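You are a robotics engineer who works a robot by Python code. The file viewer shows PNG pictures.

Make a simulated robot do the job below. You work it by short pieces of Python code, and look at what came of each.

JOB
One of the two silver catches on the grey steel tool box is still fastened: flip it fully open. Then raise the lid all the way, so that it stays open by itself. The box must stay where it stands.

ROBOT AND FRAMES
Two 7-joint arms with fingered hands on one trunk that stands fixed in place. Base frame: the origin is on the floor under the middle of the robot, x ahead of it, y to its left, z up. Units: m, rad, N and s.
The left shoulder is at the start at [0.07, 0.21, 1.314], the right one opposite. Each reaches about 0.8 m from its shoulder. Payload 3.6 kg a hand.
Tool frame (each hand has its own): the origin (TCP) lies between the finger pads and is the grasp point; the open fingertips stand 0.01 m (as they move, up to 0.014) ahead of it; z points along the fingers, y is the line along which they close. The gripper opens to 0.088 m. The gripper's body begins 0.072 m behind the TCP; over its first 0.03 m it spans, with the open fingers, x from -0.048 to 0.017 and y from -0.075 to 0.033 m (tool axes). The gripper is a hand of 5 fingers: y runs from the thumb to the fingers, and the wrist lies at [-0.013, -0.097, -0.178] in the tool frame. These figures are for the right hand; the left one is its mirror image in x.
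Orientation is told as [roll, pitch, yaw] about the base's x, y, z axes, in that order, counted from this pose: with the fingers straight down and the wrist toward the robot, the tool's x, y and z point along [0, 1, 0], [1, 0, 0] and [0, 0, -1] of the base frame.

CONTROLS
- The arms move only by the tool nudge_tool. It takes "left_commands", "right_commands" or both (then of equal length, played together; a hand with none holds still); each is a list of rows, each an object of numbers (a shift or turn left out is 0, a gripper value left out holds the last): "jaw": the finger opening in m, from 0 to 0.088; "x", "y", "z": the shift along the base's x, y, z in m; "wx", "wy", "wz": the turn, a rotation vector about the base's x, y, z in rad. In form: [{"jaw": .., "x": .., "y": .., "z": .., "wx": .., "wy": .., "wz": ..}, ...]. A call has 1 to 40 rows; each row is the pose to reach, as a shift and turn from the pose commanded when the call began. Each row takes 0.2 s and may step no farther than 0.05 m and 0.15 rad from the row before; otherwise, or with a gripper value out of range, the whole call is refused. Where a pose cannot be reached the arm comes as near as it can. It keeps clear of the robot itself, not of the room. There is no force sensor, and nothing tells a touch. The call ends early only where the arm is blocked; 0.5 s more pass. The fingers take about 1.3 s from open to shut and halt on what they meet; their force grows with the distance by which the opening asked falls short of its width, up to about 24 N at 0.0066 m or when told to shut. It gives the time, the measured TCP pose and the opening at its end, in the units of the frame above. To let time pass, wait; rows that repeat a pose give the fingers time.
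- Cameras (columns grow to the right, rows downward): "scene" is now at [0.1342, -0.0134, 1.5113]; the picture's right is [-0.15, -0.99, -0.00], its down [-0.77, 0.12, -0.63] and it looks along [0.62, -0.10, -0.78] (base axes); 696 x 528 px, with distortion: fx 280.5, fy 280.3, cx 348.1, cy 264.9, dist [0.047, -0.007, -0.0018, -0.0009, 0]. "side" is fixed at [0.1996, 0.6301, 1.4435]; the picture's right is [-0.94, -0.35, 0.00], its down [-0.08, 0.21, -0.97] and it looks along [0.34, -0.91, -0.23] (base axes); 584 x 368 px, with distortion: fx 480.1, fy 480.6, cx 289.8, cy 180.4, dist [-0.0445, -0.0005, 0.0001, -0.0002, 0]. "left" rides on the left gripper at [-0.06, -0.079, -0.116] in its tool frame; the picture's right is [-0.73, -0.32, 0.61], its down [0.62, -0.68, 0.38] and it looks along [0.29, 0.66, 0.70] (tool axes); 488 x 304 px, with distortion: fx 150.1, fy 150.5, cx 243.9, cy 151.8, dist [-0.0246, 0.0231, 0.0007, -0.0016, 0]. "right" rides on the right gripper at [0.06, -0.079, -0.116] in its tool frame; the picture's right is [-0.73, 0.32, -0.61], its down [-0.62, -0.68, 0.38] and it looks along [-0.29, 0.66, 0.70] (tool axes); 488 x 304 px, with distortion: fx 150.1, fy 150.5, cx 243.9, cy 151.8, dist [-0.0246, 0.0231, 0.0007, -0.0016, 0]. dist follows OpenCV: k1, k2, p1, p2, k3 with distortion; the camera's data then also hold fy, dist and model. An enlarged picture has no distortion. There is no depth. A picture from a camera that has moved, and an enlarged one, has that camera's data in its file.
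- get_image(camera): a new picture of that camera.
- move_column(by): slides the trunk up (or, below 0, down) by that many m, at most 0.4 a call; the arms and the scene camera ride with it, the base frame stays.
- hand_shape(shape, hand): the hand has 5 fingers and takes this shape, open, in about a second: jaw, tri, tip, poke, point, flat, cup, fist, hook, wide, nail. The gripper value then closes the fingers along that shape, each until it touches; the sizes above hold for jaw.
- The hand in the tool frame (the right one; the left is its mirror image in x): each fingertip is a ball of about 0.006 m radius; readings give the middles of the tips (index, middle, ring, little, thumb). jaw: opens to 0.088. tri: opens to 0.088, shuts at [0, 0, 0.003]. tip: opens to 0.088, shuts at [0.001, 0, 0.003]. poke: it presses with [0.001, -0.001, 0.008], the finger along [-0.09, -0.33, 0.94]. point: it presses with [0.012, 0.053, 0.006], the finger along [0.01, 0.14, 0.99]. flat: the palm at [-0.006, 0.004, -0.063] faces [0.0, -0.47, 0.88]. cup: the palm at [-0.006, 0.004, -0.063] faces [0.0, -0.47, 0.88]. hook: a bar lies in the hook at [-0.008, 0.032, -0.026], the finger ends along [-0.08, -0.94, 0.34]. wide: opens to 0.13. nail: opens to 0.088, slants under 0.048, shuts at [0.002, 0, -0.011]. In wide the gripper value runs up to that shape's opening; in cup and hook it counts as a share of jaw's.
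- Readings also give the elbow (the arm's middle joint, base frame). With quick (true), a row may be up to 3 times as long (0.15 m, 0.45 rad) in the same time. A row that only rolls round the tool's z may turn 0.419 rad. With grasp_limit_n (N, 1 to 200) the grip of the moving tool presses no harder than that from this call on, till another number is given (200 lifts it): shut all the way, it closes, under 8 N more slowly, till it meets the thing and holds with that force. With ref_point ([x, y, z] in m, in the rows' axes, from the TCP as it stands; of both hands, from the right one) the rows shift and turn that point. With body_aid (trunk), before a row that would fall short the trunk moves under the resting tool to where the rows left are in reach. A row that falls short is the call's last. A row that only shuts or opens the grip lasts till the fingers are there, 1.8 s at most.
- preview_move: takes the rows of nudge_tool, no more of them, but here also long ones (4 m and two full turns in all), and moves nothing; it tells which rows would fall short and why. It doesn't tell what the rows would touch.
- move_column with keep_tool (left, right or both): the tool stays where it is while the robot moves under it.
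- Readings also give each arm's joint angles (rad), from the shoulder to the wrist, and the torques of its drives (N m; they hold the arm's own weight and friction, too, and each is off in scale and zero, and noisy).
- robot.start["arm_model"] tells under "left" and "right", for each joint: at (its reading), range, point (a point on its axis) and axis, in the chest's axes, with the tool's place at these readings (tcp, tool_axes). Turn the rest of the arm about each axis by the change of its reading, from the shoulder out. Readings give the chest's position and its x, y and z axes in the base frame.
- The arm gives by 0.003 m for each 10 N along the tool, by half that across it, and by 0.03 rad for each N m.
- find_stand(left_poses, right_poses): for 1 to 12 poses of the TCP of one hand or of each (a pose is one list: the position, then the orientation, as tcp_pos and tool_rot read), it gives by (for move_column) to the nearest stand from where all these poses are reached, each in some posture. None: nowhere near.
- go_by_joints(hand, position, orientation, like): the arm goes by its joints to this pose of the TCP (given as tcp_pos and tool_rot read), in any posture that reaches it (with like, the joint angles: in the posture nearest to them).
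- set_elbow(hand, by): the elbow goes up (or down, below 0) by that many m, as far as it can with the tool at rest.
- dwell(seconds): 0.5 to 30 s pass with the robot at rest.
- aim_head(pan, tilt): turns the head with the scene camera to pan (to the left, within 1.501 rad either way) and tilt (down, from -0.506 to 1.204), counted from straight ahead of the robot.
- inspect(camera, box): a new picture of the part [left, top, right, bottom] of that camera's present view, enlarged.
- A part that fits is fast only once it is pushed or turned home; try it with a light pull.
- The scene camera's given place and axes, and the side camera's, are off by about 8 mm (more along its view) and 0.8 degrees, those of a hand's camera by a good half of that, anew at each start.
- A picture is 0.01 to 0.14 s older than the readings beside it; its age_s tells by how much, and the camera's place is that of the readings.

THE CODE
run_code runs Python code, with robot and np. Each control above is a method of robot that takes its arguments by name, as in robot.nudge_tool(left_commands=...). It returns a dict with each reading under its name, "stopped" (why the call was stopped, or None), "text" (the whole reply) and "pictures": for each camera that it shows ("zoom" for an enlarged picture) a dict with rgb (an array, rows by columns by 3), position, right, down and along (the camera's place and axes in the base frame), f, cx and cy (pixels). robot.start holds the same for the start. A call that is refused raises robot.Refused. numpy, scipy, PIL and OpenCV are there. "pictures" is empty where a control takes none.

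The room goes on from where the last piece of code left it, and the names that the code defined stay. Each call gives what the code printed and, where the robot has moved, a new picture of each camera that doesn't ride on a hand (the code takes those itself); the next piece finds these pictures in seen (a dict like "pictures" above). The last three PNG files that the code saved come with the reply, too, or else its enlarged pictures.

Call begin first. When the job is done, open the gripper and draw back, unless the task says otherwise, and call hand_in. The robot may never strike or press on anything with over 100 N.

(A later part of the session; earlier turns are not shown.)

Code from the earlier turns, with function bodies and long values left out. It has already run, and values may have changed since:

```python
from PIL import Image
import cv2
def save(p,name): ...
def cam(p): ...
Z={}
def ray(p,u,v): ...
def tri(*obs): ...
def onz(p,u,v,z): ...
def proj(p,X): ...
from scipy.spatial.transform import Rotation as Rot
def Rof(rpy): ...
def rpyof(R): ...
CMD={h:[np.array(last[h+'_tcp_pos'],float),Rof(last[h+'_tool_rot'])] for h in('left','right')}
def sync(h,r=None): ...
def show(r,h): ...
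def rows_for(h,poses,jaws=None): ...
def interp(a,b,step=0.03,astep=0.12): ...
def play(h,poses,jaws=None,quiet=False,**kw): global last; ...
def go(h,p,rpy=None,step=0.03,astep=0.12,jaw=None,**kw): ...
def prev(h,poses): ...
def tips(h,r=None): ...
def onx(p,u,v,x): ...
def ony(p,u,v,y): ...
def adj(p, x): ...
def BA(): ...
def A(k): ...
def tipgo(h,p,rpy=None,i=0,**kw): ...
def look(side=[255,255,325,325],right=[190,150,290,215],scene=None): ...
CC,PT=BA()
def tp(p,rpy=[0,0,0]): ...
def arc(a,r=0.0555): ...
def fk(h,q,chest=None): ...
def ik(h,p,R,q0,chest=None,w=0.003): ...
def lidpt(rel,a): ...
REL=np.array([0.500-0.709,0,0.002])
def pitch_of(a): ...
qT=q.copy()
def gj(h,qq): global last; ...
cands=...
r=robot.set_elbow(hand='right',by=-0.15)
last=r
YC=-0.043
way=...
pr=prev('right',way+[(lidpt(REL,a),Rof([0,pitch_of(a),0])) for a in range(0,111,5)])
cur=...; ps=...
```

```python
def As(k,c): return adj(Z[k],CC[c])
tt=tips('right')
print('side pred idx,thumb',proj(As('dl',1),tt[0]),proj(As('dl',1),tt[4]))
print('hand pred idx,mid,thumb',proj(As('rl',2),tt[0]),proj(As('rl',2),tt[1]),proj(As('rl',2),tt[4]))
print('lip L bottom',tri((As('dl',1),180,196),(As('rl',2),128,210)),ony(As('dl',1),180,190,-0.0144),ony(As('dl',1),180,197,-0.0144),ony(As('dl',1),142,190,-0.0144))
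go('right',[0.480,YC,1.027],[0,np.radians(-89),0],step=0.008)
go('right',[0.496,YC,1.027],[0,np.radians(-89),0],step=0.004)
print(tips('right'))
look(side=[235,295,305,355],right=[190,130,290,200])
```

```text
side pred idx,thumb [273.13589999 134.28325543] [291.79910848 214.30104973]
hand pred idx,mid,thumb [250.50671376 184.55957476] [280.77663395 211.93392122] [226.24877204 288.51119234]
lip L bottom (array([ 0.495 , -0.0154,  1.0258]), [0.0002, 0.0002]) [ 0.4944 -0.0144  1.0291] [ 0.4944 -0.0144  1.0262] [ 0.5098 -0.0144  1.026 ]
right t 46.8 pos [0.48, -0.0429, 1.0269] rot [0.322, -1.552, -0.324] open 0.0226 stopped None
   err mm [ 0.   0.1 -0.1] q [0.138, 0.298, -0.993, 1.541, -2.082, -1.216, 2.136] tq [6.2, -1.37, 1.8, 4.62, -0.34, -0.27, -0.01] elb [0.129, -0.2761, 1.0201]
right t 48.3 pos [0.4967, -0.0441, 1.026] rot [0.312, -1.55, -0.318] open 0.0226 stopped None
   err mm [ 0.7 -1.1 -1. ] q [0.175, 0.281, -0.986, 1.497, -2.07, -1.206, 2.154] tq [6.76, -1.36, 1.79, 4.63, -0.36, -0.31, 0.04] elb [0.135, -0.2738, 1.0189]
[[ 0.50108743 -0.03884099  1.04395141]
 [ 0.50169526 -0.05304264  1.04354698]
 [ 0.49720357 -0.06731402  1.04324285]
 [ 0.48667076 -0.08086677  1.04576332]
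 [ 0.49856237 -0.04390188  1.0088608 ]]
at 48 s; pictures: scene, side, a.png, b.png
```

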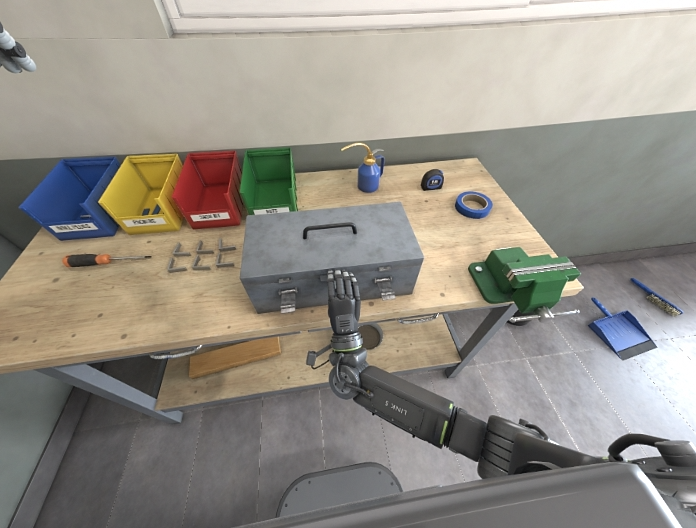

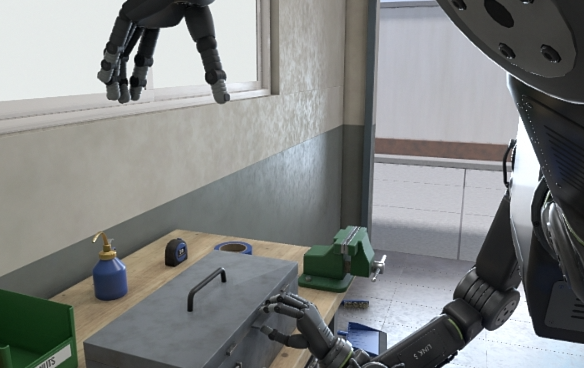

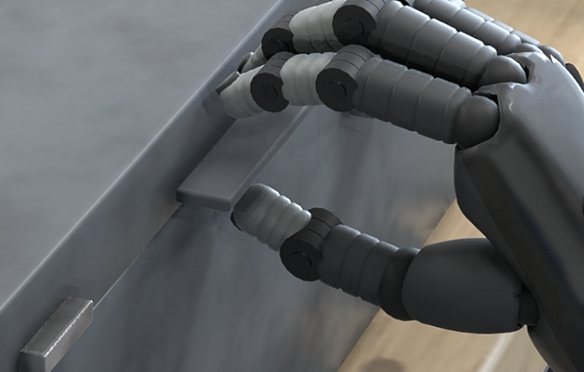

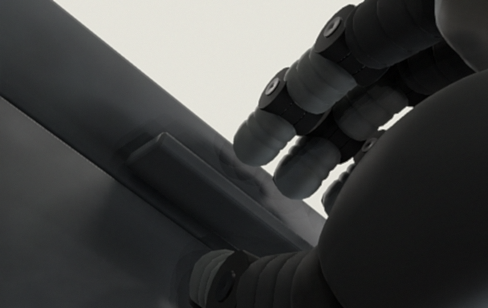

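```python
go('right',[0.4975,YC,1.0282])
play('right',[tuple(CMD['right'])]*2,[0.008,0.008])
print(tips('right'))
play('right',[tuple(CMD['right'])]*3,[0.0,0.0,0.0],grasp_limit_n=12)
print(tips('right'),last['right_fingertips'])
look(side=[235,295,305,355],right=[190,130,290,200])
```

```text
right t 48.8 pos [0.4989, -0.0431, 1.0287] rot [0.319, -1.55, -0.324] open 0.0226 stopped None
   err mm [ 1.4 -0.1  0.5] q [0.178, 0.281, -0.984, 1.499, -2.066, -1.201, 2.154] tq [6.94, -0.37, 1.83, 5.06, -0.39, -0.26, -0.01] elb [0.1357, -0.2687, 1.0191]
right t 50.7 pos [0.4986, -0.043, 1.0284] rot [0.285, -1.55, -0.288] open 0.0072 stopped None
   err mm [1.1 0.  0.2] q [0.178, 0.281, -0.984, 1.499, -2.066, -1.201, 2.154] tq [7.36, -1.43, 2.16, 5.68, -0.6, -0.66, -0.01] elb [0.1357, -0.2687, 1.0191]
[[ 0.50186589 -0.03815411  1.03596514]
 [ 0.50172724 -0.05275527  1.03618171]
 [ 0.49873301 -0.0661305   1.03346182]
 [ 0.48893957 -0.07831382  1.03568561]
 [ 0.49958519 -0.04334032  1.01767603]]
right t 51.9 pos [0.4989, -0.0429, 1.0285] rot [0.191, -1.55, -0.195] open 0.0025 stopped None
   err mm [1.4 0.1 0.3] q [0.178, 0.281, -0.984, 1.499, -2.066, -1.201, 2.152] tq [7.14, -0.98, 1.91, 5.3, -0.44, -0.48, 0.08] elb [0.1357, -0.2687, 1.0191]
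[[ 0.50057783 -0.03871849  1.03148326]
 [ 0.50131737 -0.05161984  1.03101609]
 [ 0.49915153 -0.06701047  1.03079822]
 [ 0.48858491 -0.07896468  1.02996544]
 [ 0.5013183  -0.04327483  1.01964724]] [[0.0042, 0.003, 0.0016], [-0.0087, 0.0026, 0.0024], [-0.0241, 0.0024, 0.0003], [-0.0361, 0.0014, -0.0102], [-0.0004, -0.0088, 0.0026]]
at 52 s; pictures: scene, side, a.png, b.png
```

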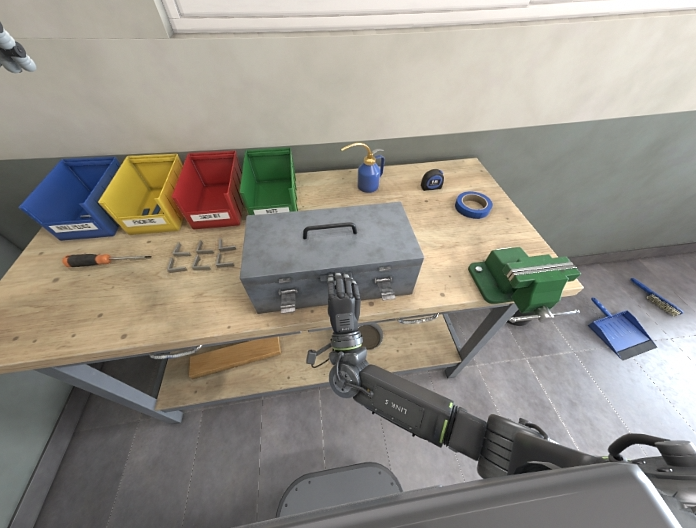

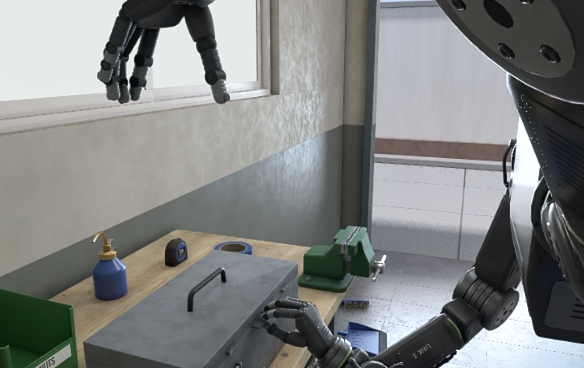

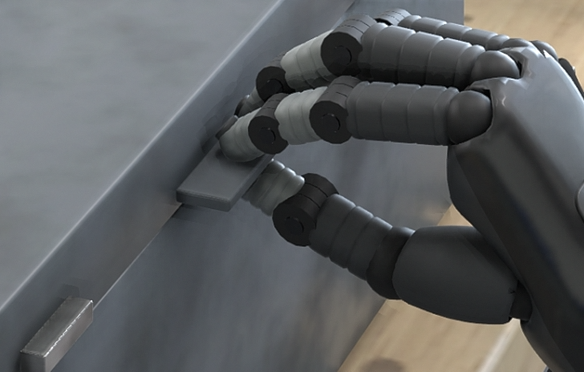

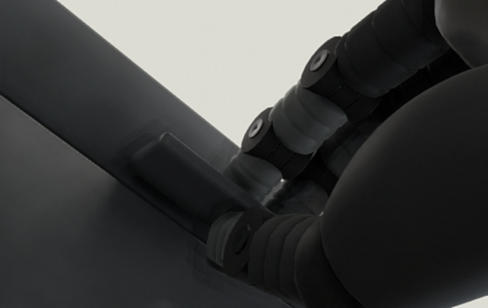

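```python
GT=np.array([0,-0.003,0.0025])
G0=CMD['right'][0]+CMD['right'][1]@GT+[0.0005,0,0]
HG=np.array([0.709,YC,1.025])
def hp(a): return np.radians(-89+np.interp(a,[0,40,75,110],[0,36,59,76]))
def lidpose(a,dr=0.0):
    rel=G0-HG;rel=rel*(1+dr/np.linalg.norm(rel))
    G=HG+Rot.from_rotvec([0,np.radians(a),0]).apply(rel);R=Rof([0,hp(a),0])
    return (G-R@GT,R)
prev('right',[lidpose(a) for a in range(5,111,5)])
play('right',[lidpose(a) for a in (0.7,1.5,2.5,3.5,5)])
print(last['right_fingertips'])
play('right',[lidpose(a) for a in (7,9,11,13,15)])
print(last['right_fingertips'])
look(side=[225,260,315,340],right=[190,130,290,200])
r=robot.inspect(camera='side',box=[60,220,340,368]); Z['d7']=r['pictures']['zoom']; save(Z['d7'],'c.png')
```

```text
every row is in reach
right fingertips at the last pose, as now bent (base frame): [[0.787, -0.039, 1.223], [0.787, -0.052, 1.222], [0.786, -0.067, 1.225], [0.783, -0.079, 1.235], [0.775, -0.043, 1.221]]
right t 53.5 pos [0.5003, -0.043, 1.047] rot [0.04, -1.469, -0.042] open 0.0022 stopped None
   err mm [1.2 0.  0.4] q [0.131, 0.295, -0.925, 1.649, -1.979, -1.068, 2.03] tq [7.02, -1.73, 2.22, 6.54, -0.86, -0.54, 0.09] elb [0.1266, -0.2755, 1.0183]
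[[0.0042, 0.003, 0.0016], [-0.0087, 0.0026, 0.0024], [-0.0241, 0.0024, 0.0003], [-0.0361, 0.0014, -0.0102], [-0.0004, -0.0088, 0.0026]]
right t 55.7 pos [0.5072, -0.0437, 1.0828] rot [0.027, -1.317, -0.028] open 0.0015 stopped None
   err mm [ 1.3 -0.7  0.1] q [0.075, 0.278, -0.815, 1.888, -1.707, -0.862, 1.709] tq [6.54, -0.7, 1.93, 6.97, -0.95, -0.5, 0.09] elb [0.1154, -0.2751, 1.0157]
[[0.0051, 0.0032, 0.0019], [-0.0087, 0.0026, 0.0024], [-0.0241, 0.0024, 0.0003], [-0.0361, 0.0014, -0.0102], [-0.0004, -0.0088, 0.0026]]
at 56 s; pictures: scene, side, a.png, b.png, c.png
```

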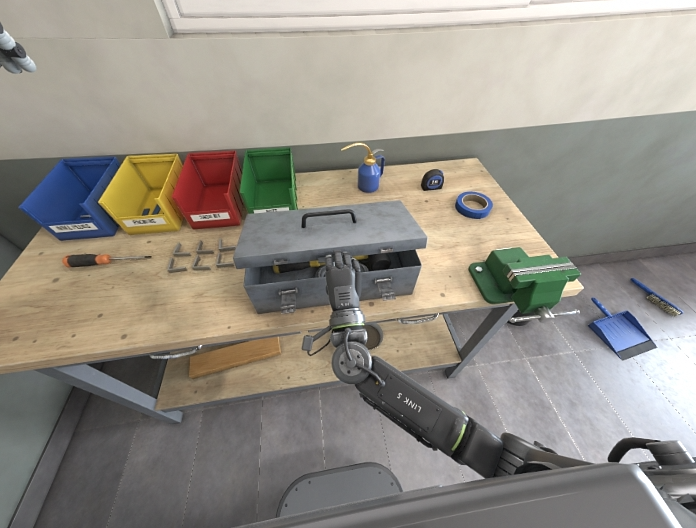

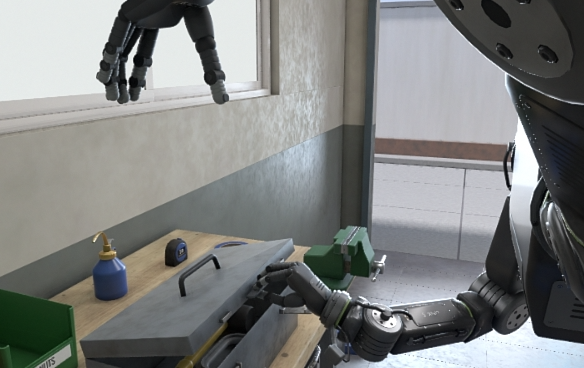

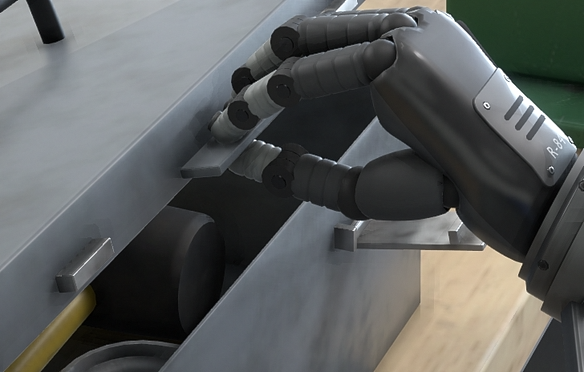

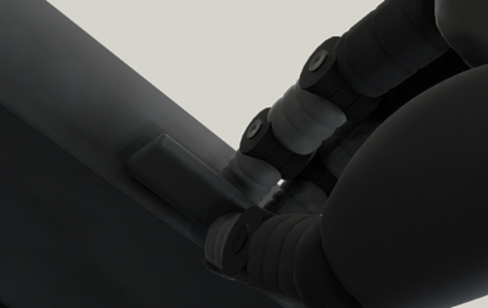

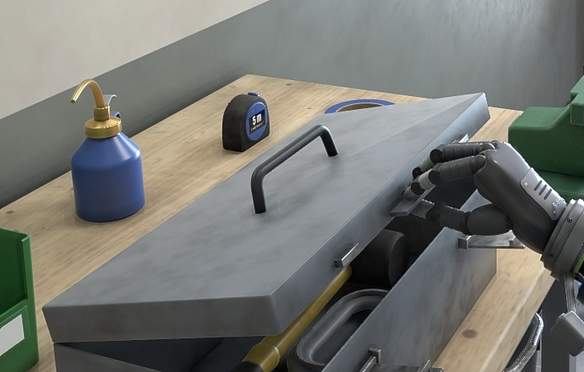

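```python
print('back bottom',ony(A('d7'),53,342,0.149),'back top',ony(A('d7'),43,307,0.149),'front top',ony(A('d7'),271,295,0.149),'front bot',ony(A('d7'),279,334,0.149),'closed back top',ony(A('d1'),51,310,0.149))
S0=adj(robot.start['pictures']['scene'],CC[0])
print('oil spout tip',tri((S0,342,149),(A('d1'),73,100)),'spout top',tri((S0,357,144),(A('d1'),91,81)),'cap',tri((S0,369,160),(A('d1'),103,127)))
print('bin front R', onz(S0,297,209,0.95),onz(S0,294,186,1.02))
play('right',[lidpose(a) for a in np.arange(17.5,40.1,2.5)])
print(last['right_fingertips'])
look(side=[190,205,290,295],right=[190,130,290,200])
r=robot.inspect(camera='side',box=[60,220,340,368]); Z['d8']=r['pictures']['zoom']; save(Z['d8'],'c.png')
```

```text
back bottom [0.7076 0.149  1.0254] back top [0.713  0.149  1.0523] front top [0.5222 0.149  1.1008] front bot [0.518 0.149 1.074] closed back top [0.7059 0.149  1.0514]
oil spout tip (array([ 0.9301, -0.1231,  1.0858]), [0.0006, 0.0006]) spout top (array([ 0.9497, -0.1719,  1.0878]), [0.0004, 0.0004]) cap (array([ 0.9856, -0.2215,  1.0111]), [0.0005, 0.0005])
bin front R [0.8415 0.0322 0.95  ] [0.861  0.0308 1.02  ]
right t 58.3 pos [0.5504, -0.0425, 1.1626] rot [-0.004, -0.923, 0.002] open 0.0015 stopped None
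   err mm [ 1.3  0.5 -0.5] q [0.346, 0.192, -0.716, 2.143, -0.691, -1.103, 0.806] tq [11.09, -1.82, 2.47, 7.47, -1.07, 1.02, 0.08] elb [0.1937, -0.2483, 1.035]
[[0.0048, 0.003, 0.0025], [-0.0087, 0.0026, 0.0024], [-0.0241, 0.0024, 0.0003], [-0.0361, 0.0014, -0.0102], [-0.0004, -0.0088, 0.0026]]
at 58 s; pictures: scene, side, a.png, b.png, c.png
```

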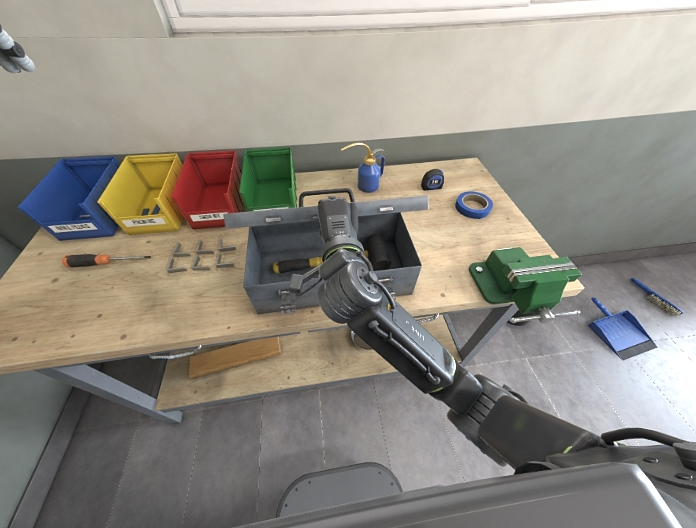

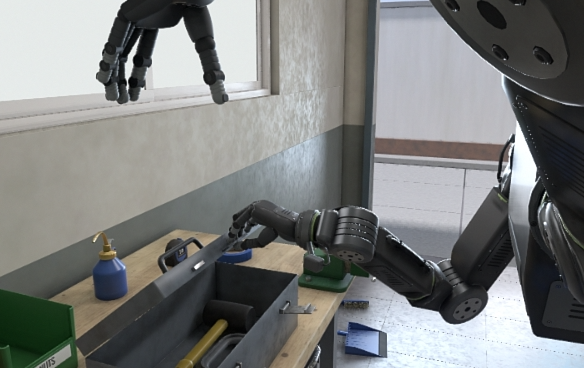

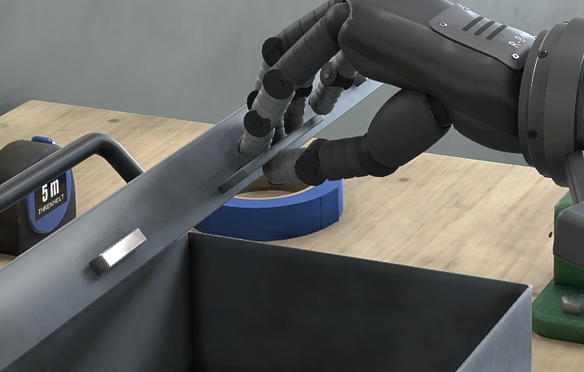

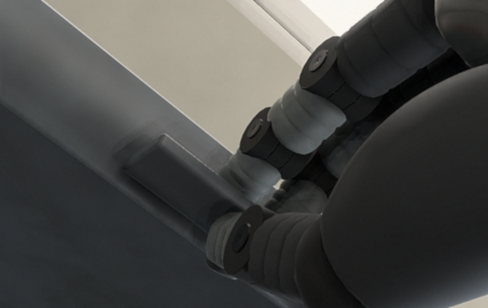

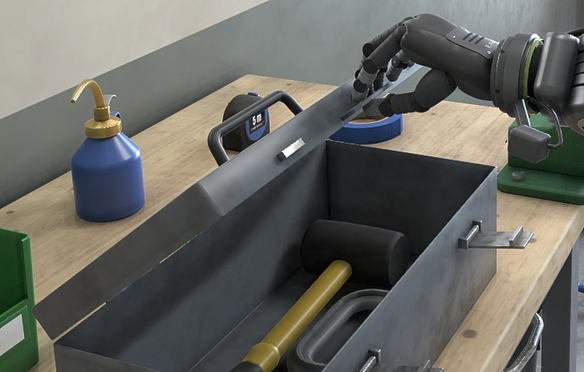

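```python
print('back bottom',ony(A('d8'),53,341,0.149))
prev('right',[lidpose(a) for a in np.arange(42.5,111,2.5)])
r=play('right',[lidpose(a) for a in np.arange(42.5,60.1,2.5)])
print(last['right_fingertips'])
if not r['stopped'] and np.linalg.norm(np.array(r['right_tcp_pos'])-lidpose(60)[0])<0.004:
    play('right',[lidpose(a) for a in np.arange(62.5,75.1,2.5)])
print(last['right_fingertips'])
u,v=proj(adj(seen['side'],CC[1]),last['right_tcp_pos'])
look(side=[int(u-45),int(v-50),int(u+55),int(v+30)],right=[190,130,290,200])
r=robot.inspect(camera='side',box=[60,220,340,368]); Z['d9']=r['pictures']['zoom']; save(Z['d9'],'c.png')
```

```text
back bottom [0.7074 0.149  1.0263]
every row is in reach
right fingertips at the last pose, as now bent (base frame): [[0.787, -0.038, 1.222], [0.787, -0.052, 1.222], [0.786, -0.067, 1.225], [0.783, -0.079, 1.235], [0.775, -0.043, 1.221]]
right t 60.3 pos [0.6079, -0.0436, 1.2084] rot [0.007, -0.696, -0.007] open 0.0015 stopped None
   err mm [ 2.3 -0.6 -1.1] q [0.646, 0.075, -0.586, 1.979, -0.321, -1.353, 0.586] tq [15.22, -2.96, 2.68, 5.99, -0.86, 1.51, 0.16] elb [0.2749, -0.2157, 1.0855]
[[0.0048, 0.003, 0.0025], [-0.0086, 0.003, 0.0024], [-0.0244, 0.0031, 0.0007], [-0.0361, 0.0014, -0.0102], [-0.0004, -0.0088, 0.0026]]
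right t 62.0 pos [0.6583, -0.0439, 1.2304] rot [0.003, -0.52, -0.007] open 0.0015 stopped None
   err mm [ 1.8 -0.9  0.2] q [0.822, -0.099, -0.398, 1.7, -0.223, -1.417, 0.389] tq [17.8, -3.47, 1.68, 6.2, -0.63, 1.59, 0.07] elb [0.311, -0.1688, 1.1268]
[[0.0048, 0.003, 0.0025], [-0.0086, 0.003, 0.0024], [-0.0247, 0.004, 0.0014], [-0.0361, 0.0014, -0.0102], [-0.0004, -0.0088, 0.0026]]
at 62 s; pictures: scene, side, a.png, b.png, c.png
```

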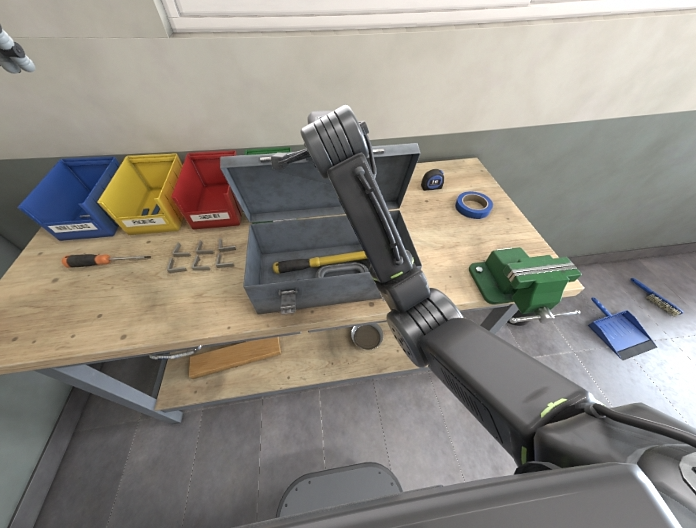

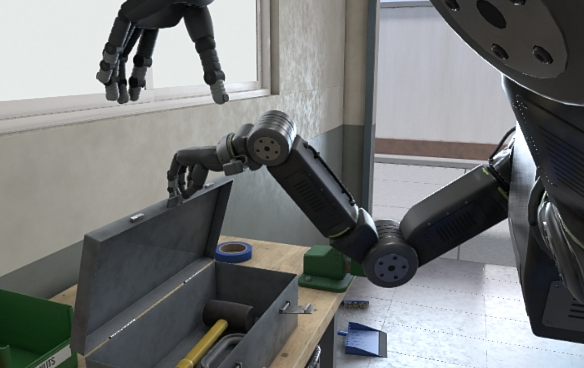

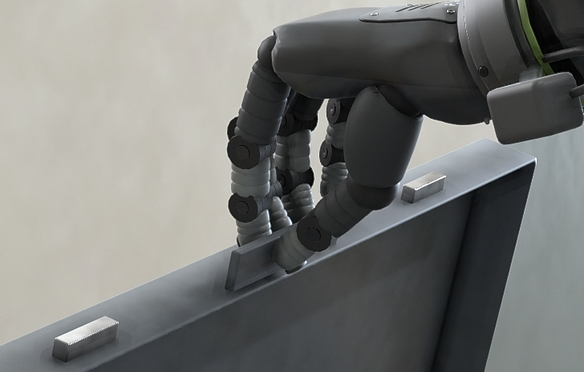

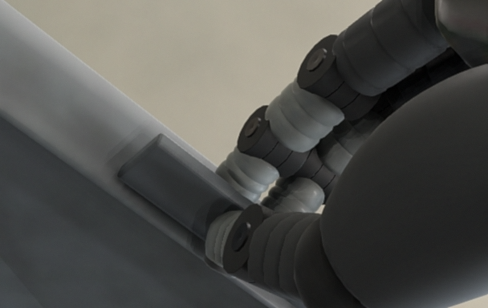

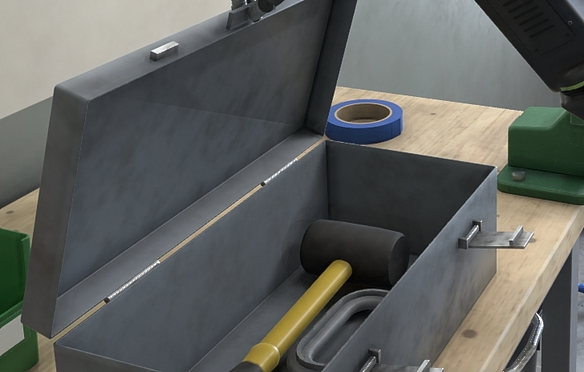

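```python
r=play('right',[lidpose(a) for a in np.arange(77,91.1,2)])
print(last['right_fingertips'])
def look2():
    u,v=proj(adj(seen['side'],CC[1]),last['right_tcp_pos'])
    look(side=[int(u-45),int(v-50),int(u+55),int(v+30)],right=[190,130,290,200])
    r=robot.inspect(camera='side',box=[20,190,340,368]); Z['d9']=r['pictures']['zoom']; save(Z['d9'],'c.png')
look2()
```

```text
right t 64.2 pos [0.7151, -0.0436, 1.2366] rot [0.004, -0.381, -0.002] open 0.0016 stopped None
   err mm [ 0.5 -0.6 -0.4] q [1.098, -0.033, -0.478, 1.307, 0.002, -1.381, 0.483] tq [20.64, -2.66, 2.57, 6.13, -0.54, 1.56, 0.15] elb [0.3524, -0.1853, 1.196]
[[0.0043, 0.0042, 0.0028], [-0.0082, 0.005, 0.0031], [-0.0229, 0.0041, 0.0017], [-0.0361, 0.0014, -0.0102], [0.0009, -0.0098, 0.0022]]
at 64 s; pictures: scene, side, a.png, b.png, c.png
```

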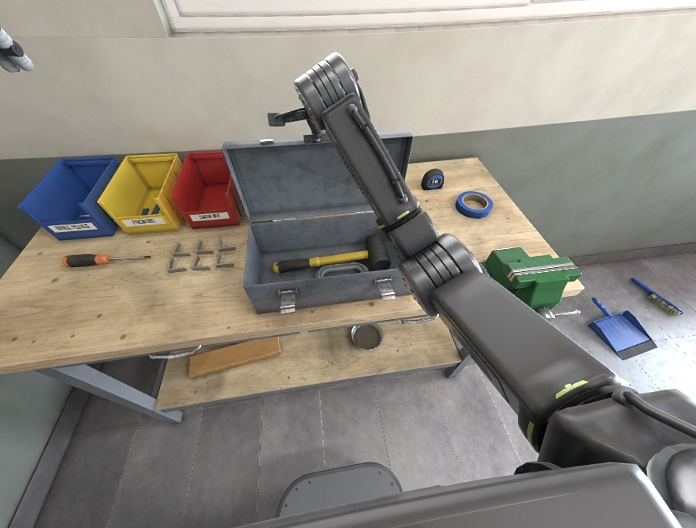

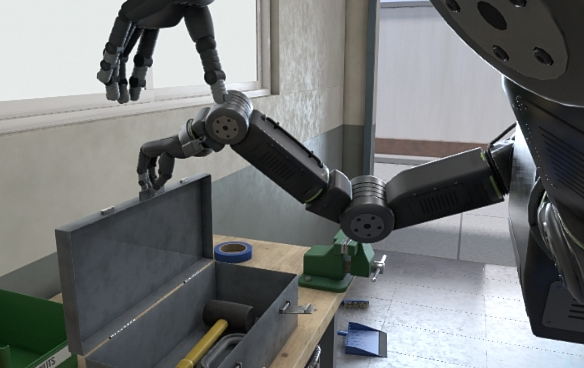

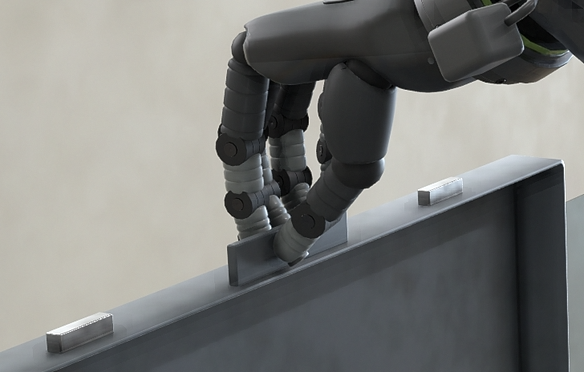

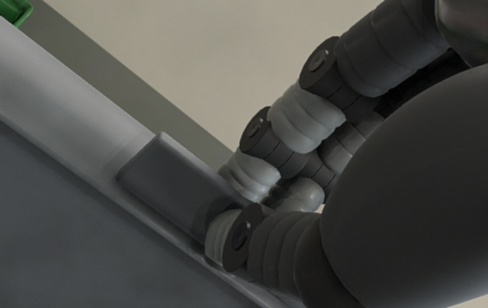

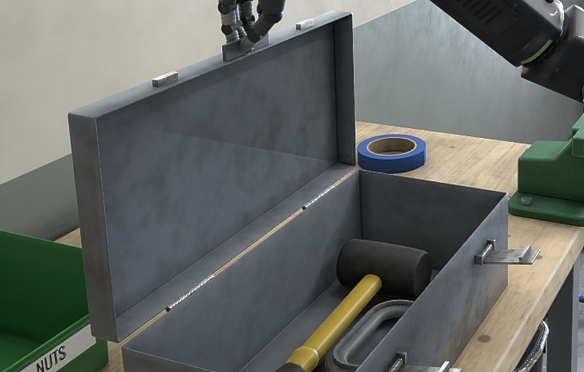

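```python
def boximg():
    r=robot.inspect(camera='side',box=[265,265,335,325]);return cv2.cvtColor(r['pictures']['zoom']['rgb'],cv2.COLOR_RGB2GRAY).astype(np.float32)
ref=boximg();Image.fromarray(ref.astype(np.uint8)).save('ref.png')
zz=robot.inspect(camera='side',box=[265,265,335,325])['pictures']['zoom']
uc,vc=proj(adj(zz,CC[1]),[0.475,-0.158,0.995]);uc,vc=int(uc),int(vc)
def boxshift():
    im=boximg();t=ref[vc-35:vc+35,uc-100:uc+90]
    m=cv2.matchTemplate(im,t,cv2.TM_CCOEFF_NORMED);_,mx,_,l=cv2.minMaxLoc(m)
    return l[0]-(uc-100),l[1]-(vc-35),round(mx,2)
print(uc,vc,boxshift())
def stepto(angles):
    global ang
    for a in angles:
        r=play('right',[lidpose(a)]*2,quiet=True);ang=a
        e=(np.array(r['right_tcp_pos'])-CMD['right'][0])*1000;b=boxshift()
        print(a,'err',np.round(e,1),'rot',r['right_tool_rot'][1],round(hp(a),3),'tq',r['right_joint torques'],'thumb',r['right_fingertips'][4],'open',r['right_opening'],'box',b)
        if r['stopped'] or max(abs(b[0]),abs(b[1]))>=2 or e[0]<-2.0: print('halt');break
stepto(np.arange(92,100.1,1.0))
look2()
```

```text
292 267 (0, 0, 1.0)
92.0 err [1.6 0.2 0. ] rot -0.38 -0.379 tq [21.07, -2.85, 2.8, 6.95, -0.61, 1.55, 0.18] thumb [0.0009, -0.0098, 0.0022] open 0.0016 box (0, 0, 1.0)
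93.0 err [-0.4 -1.7  0.5] rot -0.368 -0.371 tq [21.17, -1.78, 2.95, 6.29, -0.53, 1.58, 0.16] thumb [0.0009, -0.0098, 0.0022] open 0.0016 box (0, 0, 1.0)
94.0 err [ 0.7 -0.2  0.6] rot -0.361 -0.363 tq [20.82, -2.21, 3.13, 5.83, -0.52, 1.46, 0.13] thumb [0.0009, -0.0098, 0.0022] open 0.0004 box (0, 0, 1.0)
95.0 err [ 0.1 -0.1  0.7] rot -0.348 -0.354 tq [21.24, -2.12, 3.2, 5.94, -0.61, 1.46, 0.15] thumb [0.0009, -0.0098, 0.0022] open 0.0003 box (0, 0, 1.0)
96.0 err [0.3 0.1 0.6] rot -0.343 -0.346 tq [21.54, -1.0, 3.43, 5.72, -0.67, 1.46, 0.1] thumb [0.0009, -0.0098, 0.0022] open 0.0003 box (0, 0, 1.0)
97.0 err [ 1.  -0.4  0.8] rot -0.332 -0.337 tq [21.77, -0.91, 3.51, 5.73, -0.69, 1.4, 0.17] thumb [0.0009, -0.0098, 0.0022] open 0.0003 box (0, 0, 1.0)
98.0 err [2.  0.1 1.1] rot -0.328 -0.329 tq [21.13, -1.37, 3.7, 6.48, -0.66, 1.42, 0.19] thumb [0.0009, -0.0098, 0.0022] open 0.0003 box (0, 0, 1.0)
99.0 err [-0.  -1.4  1.7] rot -0.316 -0.32 tq [21.04, -1.69, 3.79, 5.75, -0.7, 1.23, 0.15] thumb [0.0009, -0.0098, 0.0022] open 0.0003 box (0, 0, 1.0)
100.0 err [-0.5 -0.7  1.1] rot -0.312 -0.312 tq [20.82, -0.81, 3.52, 4.9, -0.5, 1.22, 0.19] thumb [-0.0002, -0.0094, 0.0022] open 0.0004 box (0, 0, 1.0)
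at 71 s; pictures: scene, side, a.png, b.png, c.png
```

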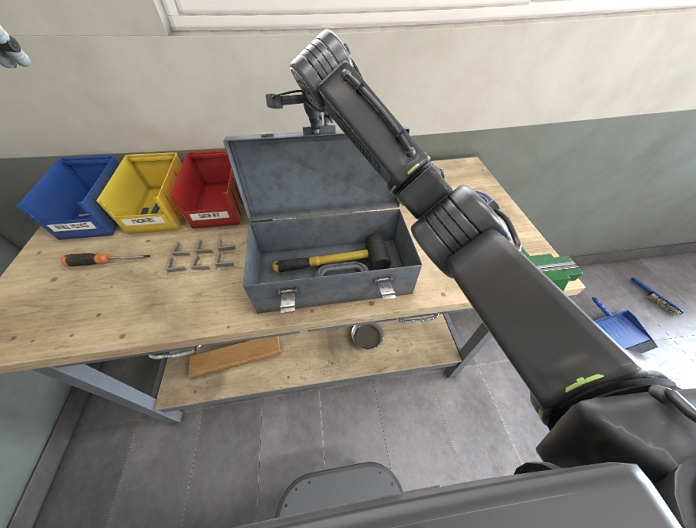

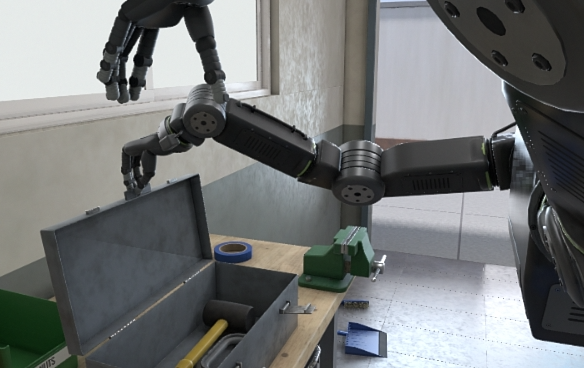

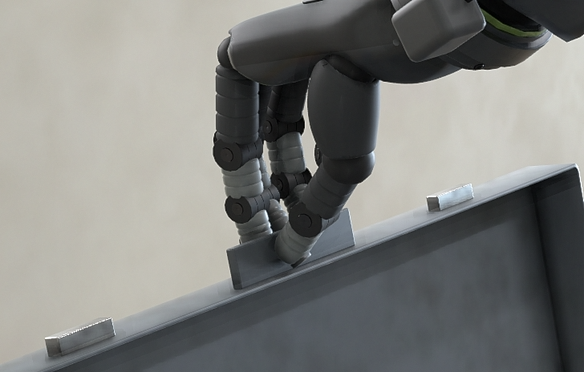

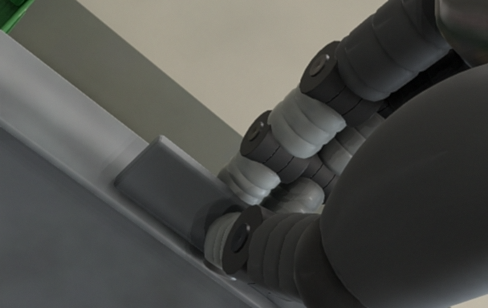

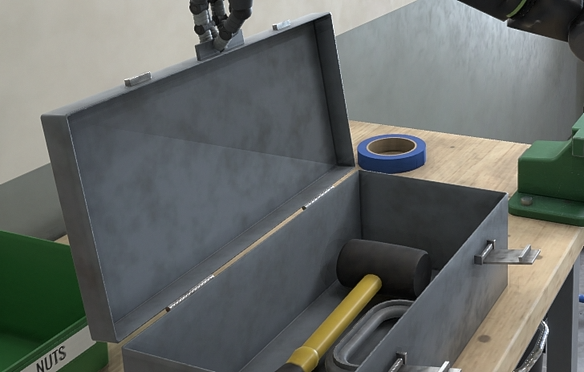

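```python
def hp(a): return np.radians(-89+np.interp(a,[0,40,75,100,110,120],[0,36,59,71.14,74,74]))
prev('right',[lidpose(a) for a in np.arange(101,121,1.0)])
stepto(np.arange(101,107.1,1.0))
print(last['right_joint angles'])
look2()
```

```text
right hand would fall short: row 13, 14, 15, 16, 17, 18, 19, 20 (row 13: the arm is stretched; short by 0.004 m and 0.0 rad; no clear posture reaches the last pose from here; with body_aid the robot looks for a place from which the rows are in reach)
right fingertips at the last pose, as now bent (base frame): [[0.821, -0.039, 1.207], [0.821, -0.051, 1.207], [0.82, -0.067, 1.209], [0.815, -0.079, 1.22], [0.808, -0.043, 1.205]]
101.0 err [ 0.3 -0.7  1.4] rot -0.299 -0.307 tq [20.66, -0.97, 3.72, 4.65, -0.62, 1.09, 0.11] thumb [-0.0002, -0.0094, 0.0022] open 0.0004 box (0, 0, 1.0)
102.0 err [0.3 0.7 1.7] rot -0.298 -0.302 tq [19.05, 0.06, 3.23, 4.55, -0.68, 0.88, 0.17] thumb [-0.0002, -0.0094, 0.0022] open 0.0004 box (0, 0, 1.0)
103.0 err [-0.5 -0.3  1.3] rot -0.298 -0.297 tq [18.94, -0.03, 3.06, 3.69, -0.66, 0.55, 0.08] thumb [-0.0002, -0.0094, 0.0022] open 0.0005 box (0, 0, 1.0)
104.0 err [ 1.1 -1.   0. ] rot -0.286 -0.292 tq [18.42, 0.78, 2.82, 4.31, -0.67, 0.65, 0.08] thumb [-0.0002, -0.0094, 0.0022] open 0.0005 box (0, 0, 1.0)
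105.0 err [ 0.4 -0.5  1.5] rot -0.285 -0.287 tq [18.36, 0.07, 2.45, 3.46, -0.54, 0.4, 0.06] thumb [-0.0002, -0.0094, 0.0022] open 0.0009 box (0, 0, 1.0)
106.0 err [ 0.6 -0.4  0.6] rot -0.285 -0.282 tq [18.43, -0.43, 2.59, 3.74, -0.46, 0.54, 0.12] thumb [-0.0002, -0.0094, 0.0022] open 0.0013 box (0, 0, 1.0)
107.0 err [ 1.  -1.  -0.3] rot -0.27 -0.277 tq [18.32, 0.11, 2.39, 3.39, -0.18, 0.5, 0.08] thumb [-0.0001, -0.0083, 0.0019] open 0.0021 box (0, 0, 1.0)
[1.452, -0.016, -0.855, 0.698, 0.421, -1.122, 0.593]
at 77 s; pictures: scene, side, a.png, b.png, c.png
```

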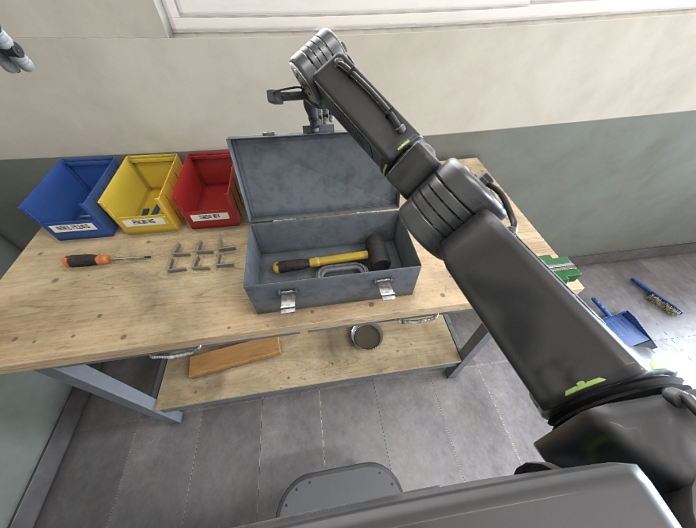

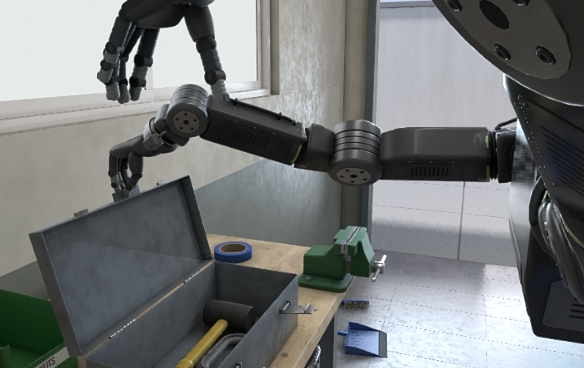

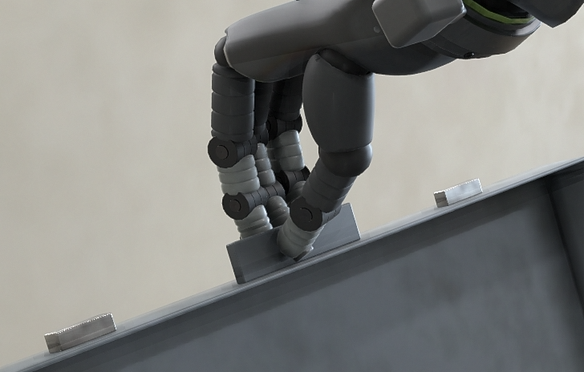

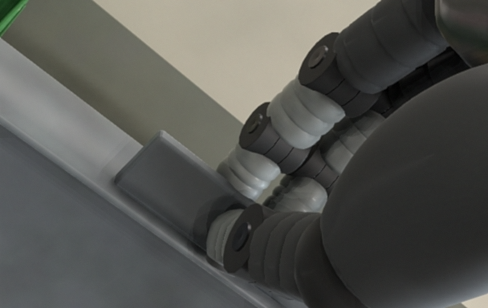

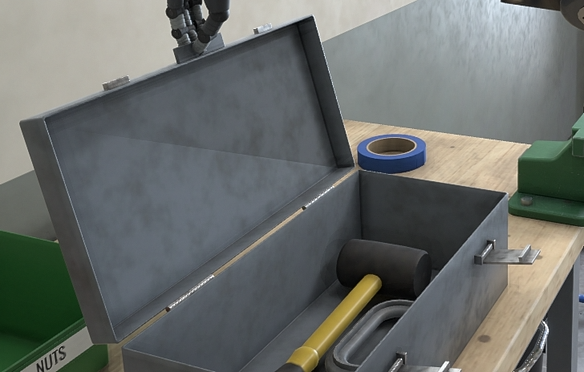

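```python
def lidang(u,v,k='d9'):
    p=ony(A(k),u,v,0.149);d=p-[0.709,0.149,1.0265];return p,round(float(np.degrees(np.arctan2(d[2],-d[0]))),1),round(float(np.hypot(d[0],d[2])),4)
print(lidang(45,119))
_lp=lidpose
def lidpose(a,dr=0.0015): return _lp(a,dr)
stepto([107,108,109,110,111])
print(last['right_joint angles'])
look2()
```

```text
(array([0.7579, 0.149 , 1.2161]), 104.5, 0.1958)
107 err [ 0.8 -1.  -1.5] rot -0.269 -0.277 tq [20.71, -0.37, 3.1, 4.05, -0.61, 0.76, 0.1] thumb [-0.0001, -0.0083, 0.0019] open 0.002 box (0, 0, 1.0)
108 err [-0.5 -1.3  0.6] rot -0.269 -0.272 tq [20.95, -0.14, 3.04, 4.1, -0.67, 1.37, 0.11] thumb [-0.0006, -0.0087, 0.0018] open 0.0013 box (0, 0, 1.0)
109 err [-2.1 -0.3  3.9] rot -0.269 -0.267 tq [18.22, 0.5, 2.15, 2.86, -0.54, 1.14, 0.1] thumb [0.0003, -0.0106, 0.002] open 0.0014 box (-1, -3, 0.99)
halt
[1.489, -0.054, -0.859, 0.585, 0.438, -1.07, 0.562]
at 79 s; pictures: scene, side, a.png, b.png, c.png
```

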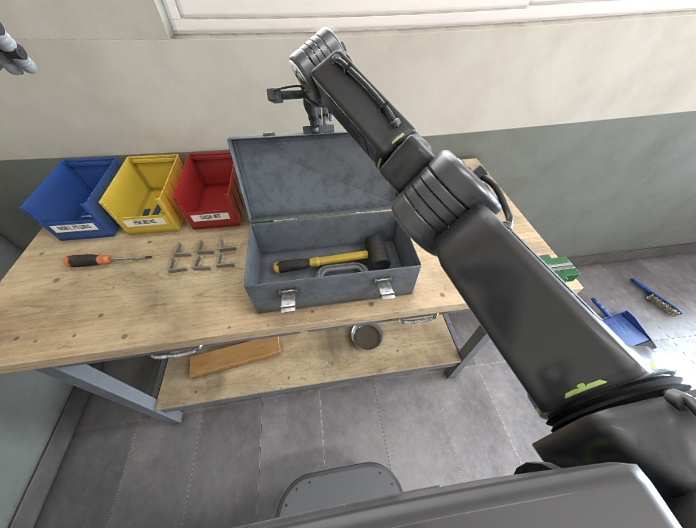

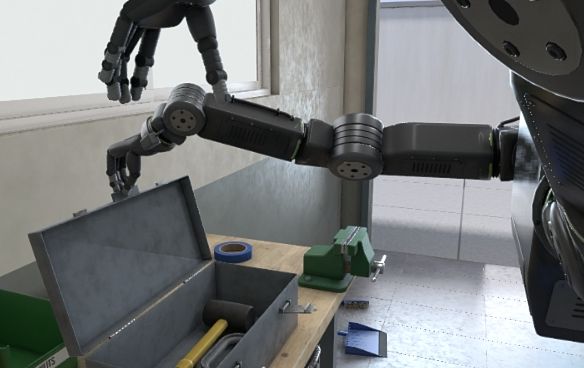

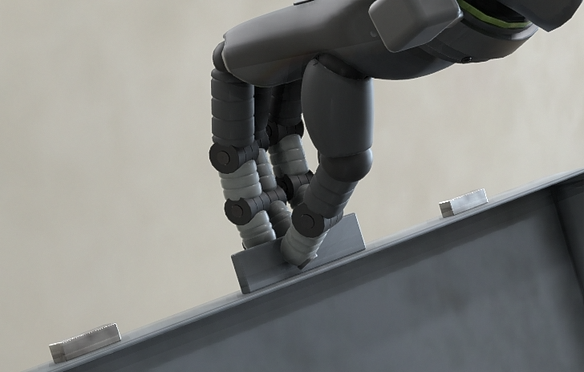

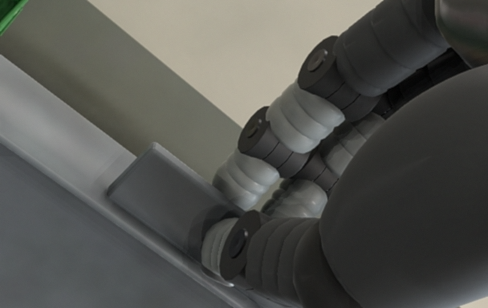

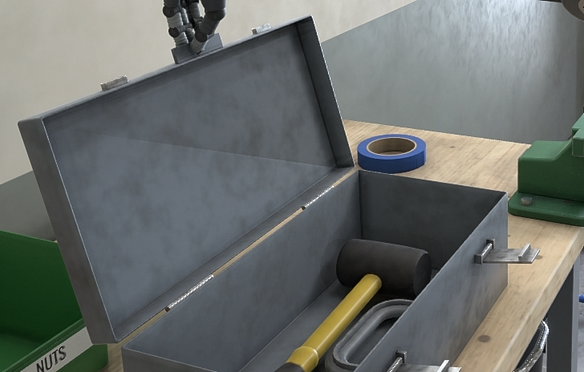

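```python
r=play('right',[lidpose(108.2),lidpose(107.5),lidpose(107.5)]);print(boxshift())
play('right',[tuple(CMD['right'])]*3,[0.008,0.016,0.024]);print(boxshift())
print(tips('right'))
look2()
```

```text
right t 80.3 pos [0.7738, -0.0437, 1.229] rot [-0.009, -0.269, -0.008] open 0.0016 stopped None
   err mm [-0.7 -0.7  0.5] q [1.492, -0.009, -0.955, 0.66, 0.508, -1.093, 0.618] tq [18.71, 0.9, 2.71, 3.23, -0.39, 0.67, 0.06] elb [0.3792, -0.1843, 1.3081]
(0, 0, 1.0)
right t 82.1 pos [0.7749, -0.0432, 1.2288] rot [-0.001, -0.268, -0.008] open 0.0235 stopped None
   err mm [ 0.4 -0.2  0.3] q [1.487, -0.003, -0.951, 0.668, 0.51, -1.091, 0.621] tq [17.9, -0.64, 2.59, 3.09, -0.28, 0.46, 0.04] elb [0.3783, -0.1849, 1.3048]
(0, 0, 1.0)
[[ 0.79290639 -0.0384462   1.23134384]
 [ 0.79310149 -0.05304832  1.23134093]
 [ 0.79216323 -0.06633883  1.23361512]
 [ 0.79134926 -0.07892312  1.2433877 ]
 [ 0.75695242 -0.04385824  1.22200728]]
at 82 s; pictures: scene, side, a.png, b.png, c.png
```

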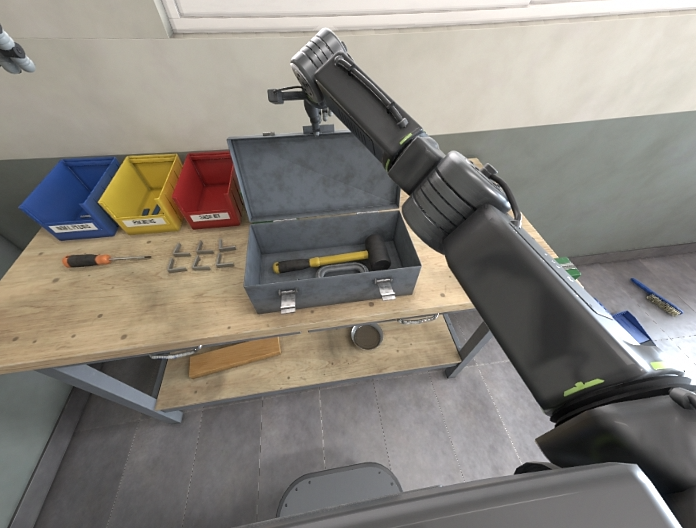

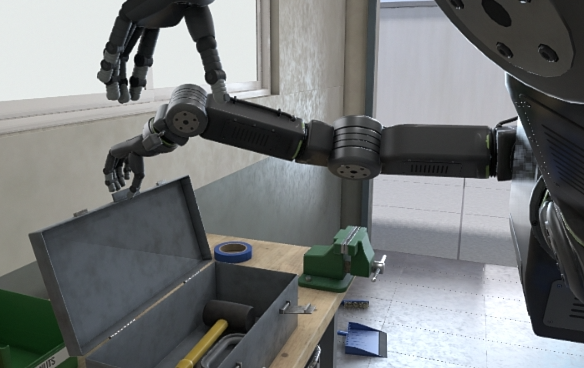

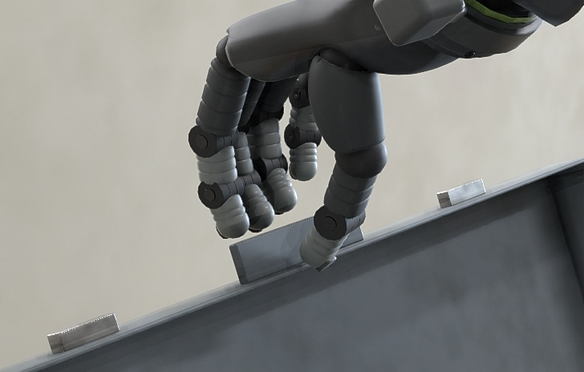

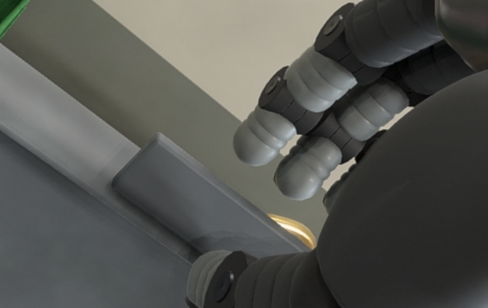

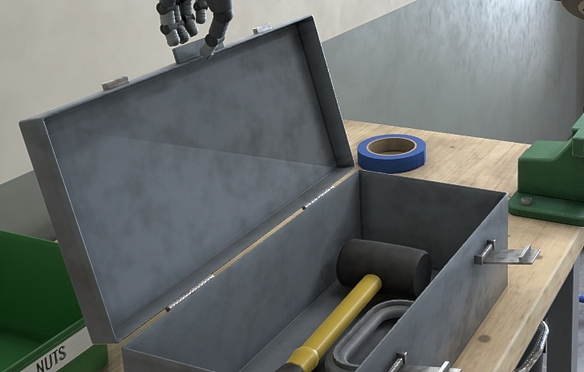

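```python
p,R=CMD['right']
w1=(p+[-0.002,0,0.02],Rof([0,-0.33,0]));w2=(p+[-0.006,0,0.05],Rof([0,-0.45,0]));w3=(np.array([0.68,-0.08,1.30]),Rof([0,-0.8,0]));w4=(np.array([0.56,-0.20,1.30]),Rof([0,-1.1,0]))
ps1=interp(CMD['right'],w1,0.005)+interp(w1,w2,0.01);ps2=interp(w2,w3,0.025)+interp(w3,w4,0.025)
pr=prev('right',ps1+ps2)
if 'every row is in reach' in pr['text']:
    r=play('right',ps1)
    print(tips('right'))
    if not r['stopped'] and tips('right')[:,2].min()>1.255:
        play('right',ps2)
        play('right',[tuple(CMD['right'])]*2,[0.088]*2)
r=robot.dwell(seconds=3);last=r
print(boxshift())
r=robot.inspect(camera='side',box=[20,190,340,368]); Z['d9']=r['pictures']['zoom']; save(Z['d9'],'a.png')
r=robot.inspect(camera='scene',box=[200,120,460,330]); Z['s9']=r['pictures']['zoom']; save(Z['s9'],'b.png')
```

```text
every row is in reach
right fingertips at the last pose, as now bent (base frame): [[0.572, -0.195, 1.315], [0.572, -0.21, 1.315], [0.569, -0.223, 1.316], [0.561, -0.236, 1.323], [0.554, -0.2, 1.283]]
right t 84.3 pos [0.7691, -0.0422, 1.2785] rot [0.002, -0.446, -0.009] open 0.0236 stopped None
   err mm [ 0.6  0.8 -0. ] q [1.463, 0.094, -0.962, 0.942, 0.389, -1.122, 0.747] tq [16.95, 0.25, 3.47, 2.88, -0.4, 0.58, 0.06] elb [0.3772, -0.2151, 1.2996]
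[[ 0.78637058 -0.03745065  1.28419832]
 [ 0.78656555 -0.05205277  1.28421116]
 [ 0.78524164 -0.06534616  1.28626612]
 [ 0.78271213 -0.07794308  1.29572388]
 [ 0.752639   -0.04284828  1.26863565]]
right t 87.0 pos [0.5601, -0.2007, 1.2978] rot [0.015, -1.096, -0.012] open 0.0236 stopped None
   err mm [ 0.1 -0.7 -2.2] q [0.819, 0.995, -0.799, 2.347, -0.248, -1.133, 1.285] tq [8.81, 4.6, 4.92, 1.59, -0.66, 0.21, 0.05] elb [0.2185, -0.4565, 1.2011]
right t 89.1 pos [0.5601, -0.2005, 1.299] rot [0.014, -1.096, -0.016] open 0.0869 stopped None
   err mm [ 0.1 -0.5 -1. ] q [0.848, 1.0, -0.824, 2.349, -0.241, -1.147, 1.293] tq [9.54, 3.53, 4.66, 1.1, -0.53, 0.13, 0.02] elb [0.2229, -0.456, 1.2029]
(0, 0, 0.99)
at 92 s; pictures: scene, side, a.png, b.png
```

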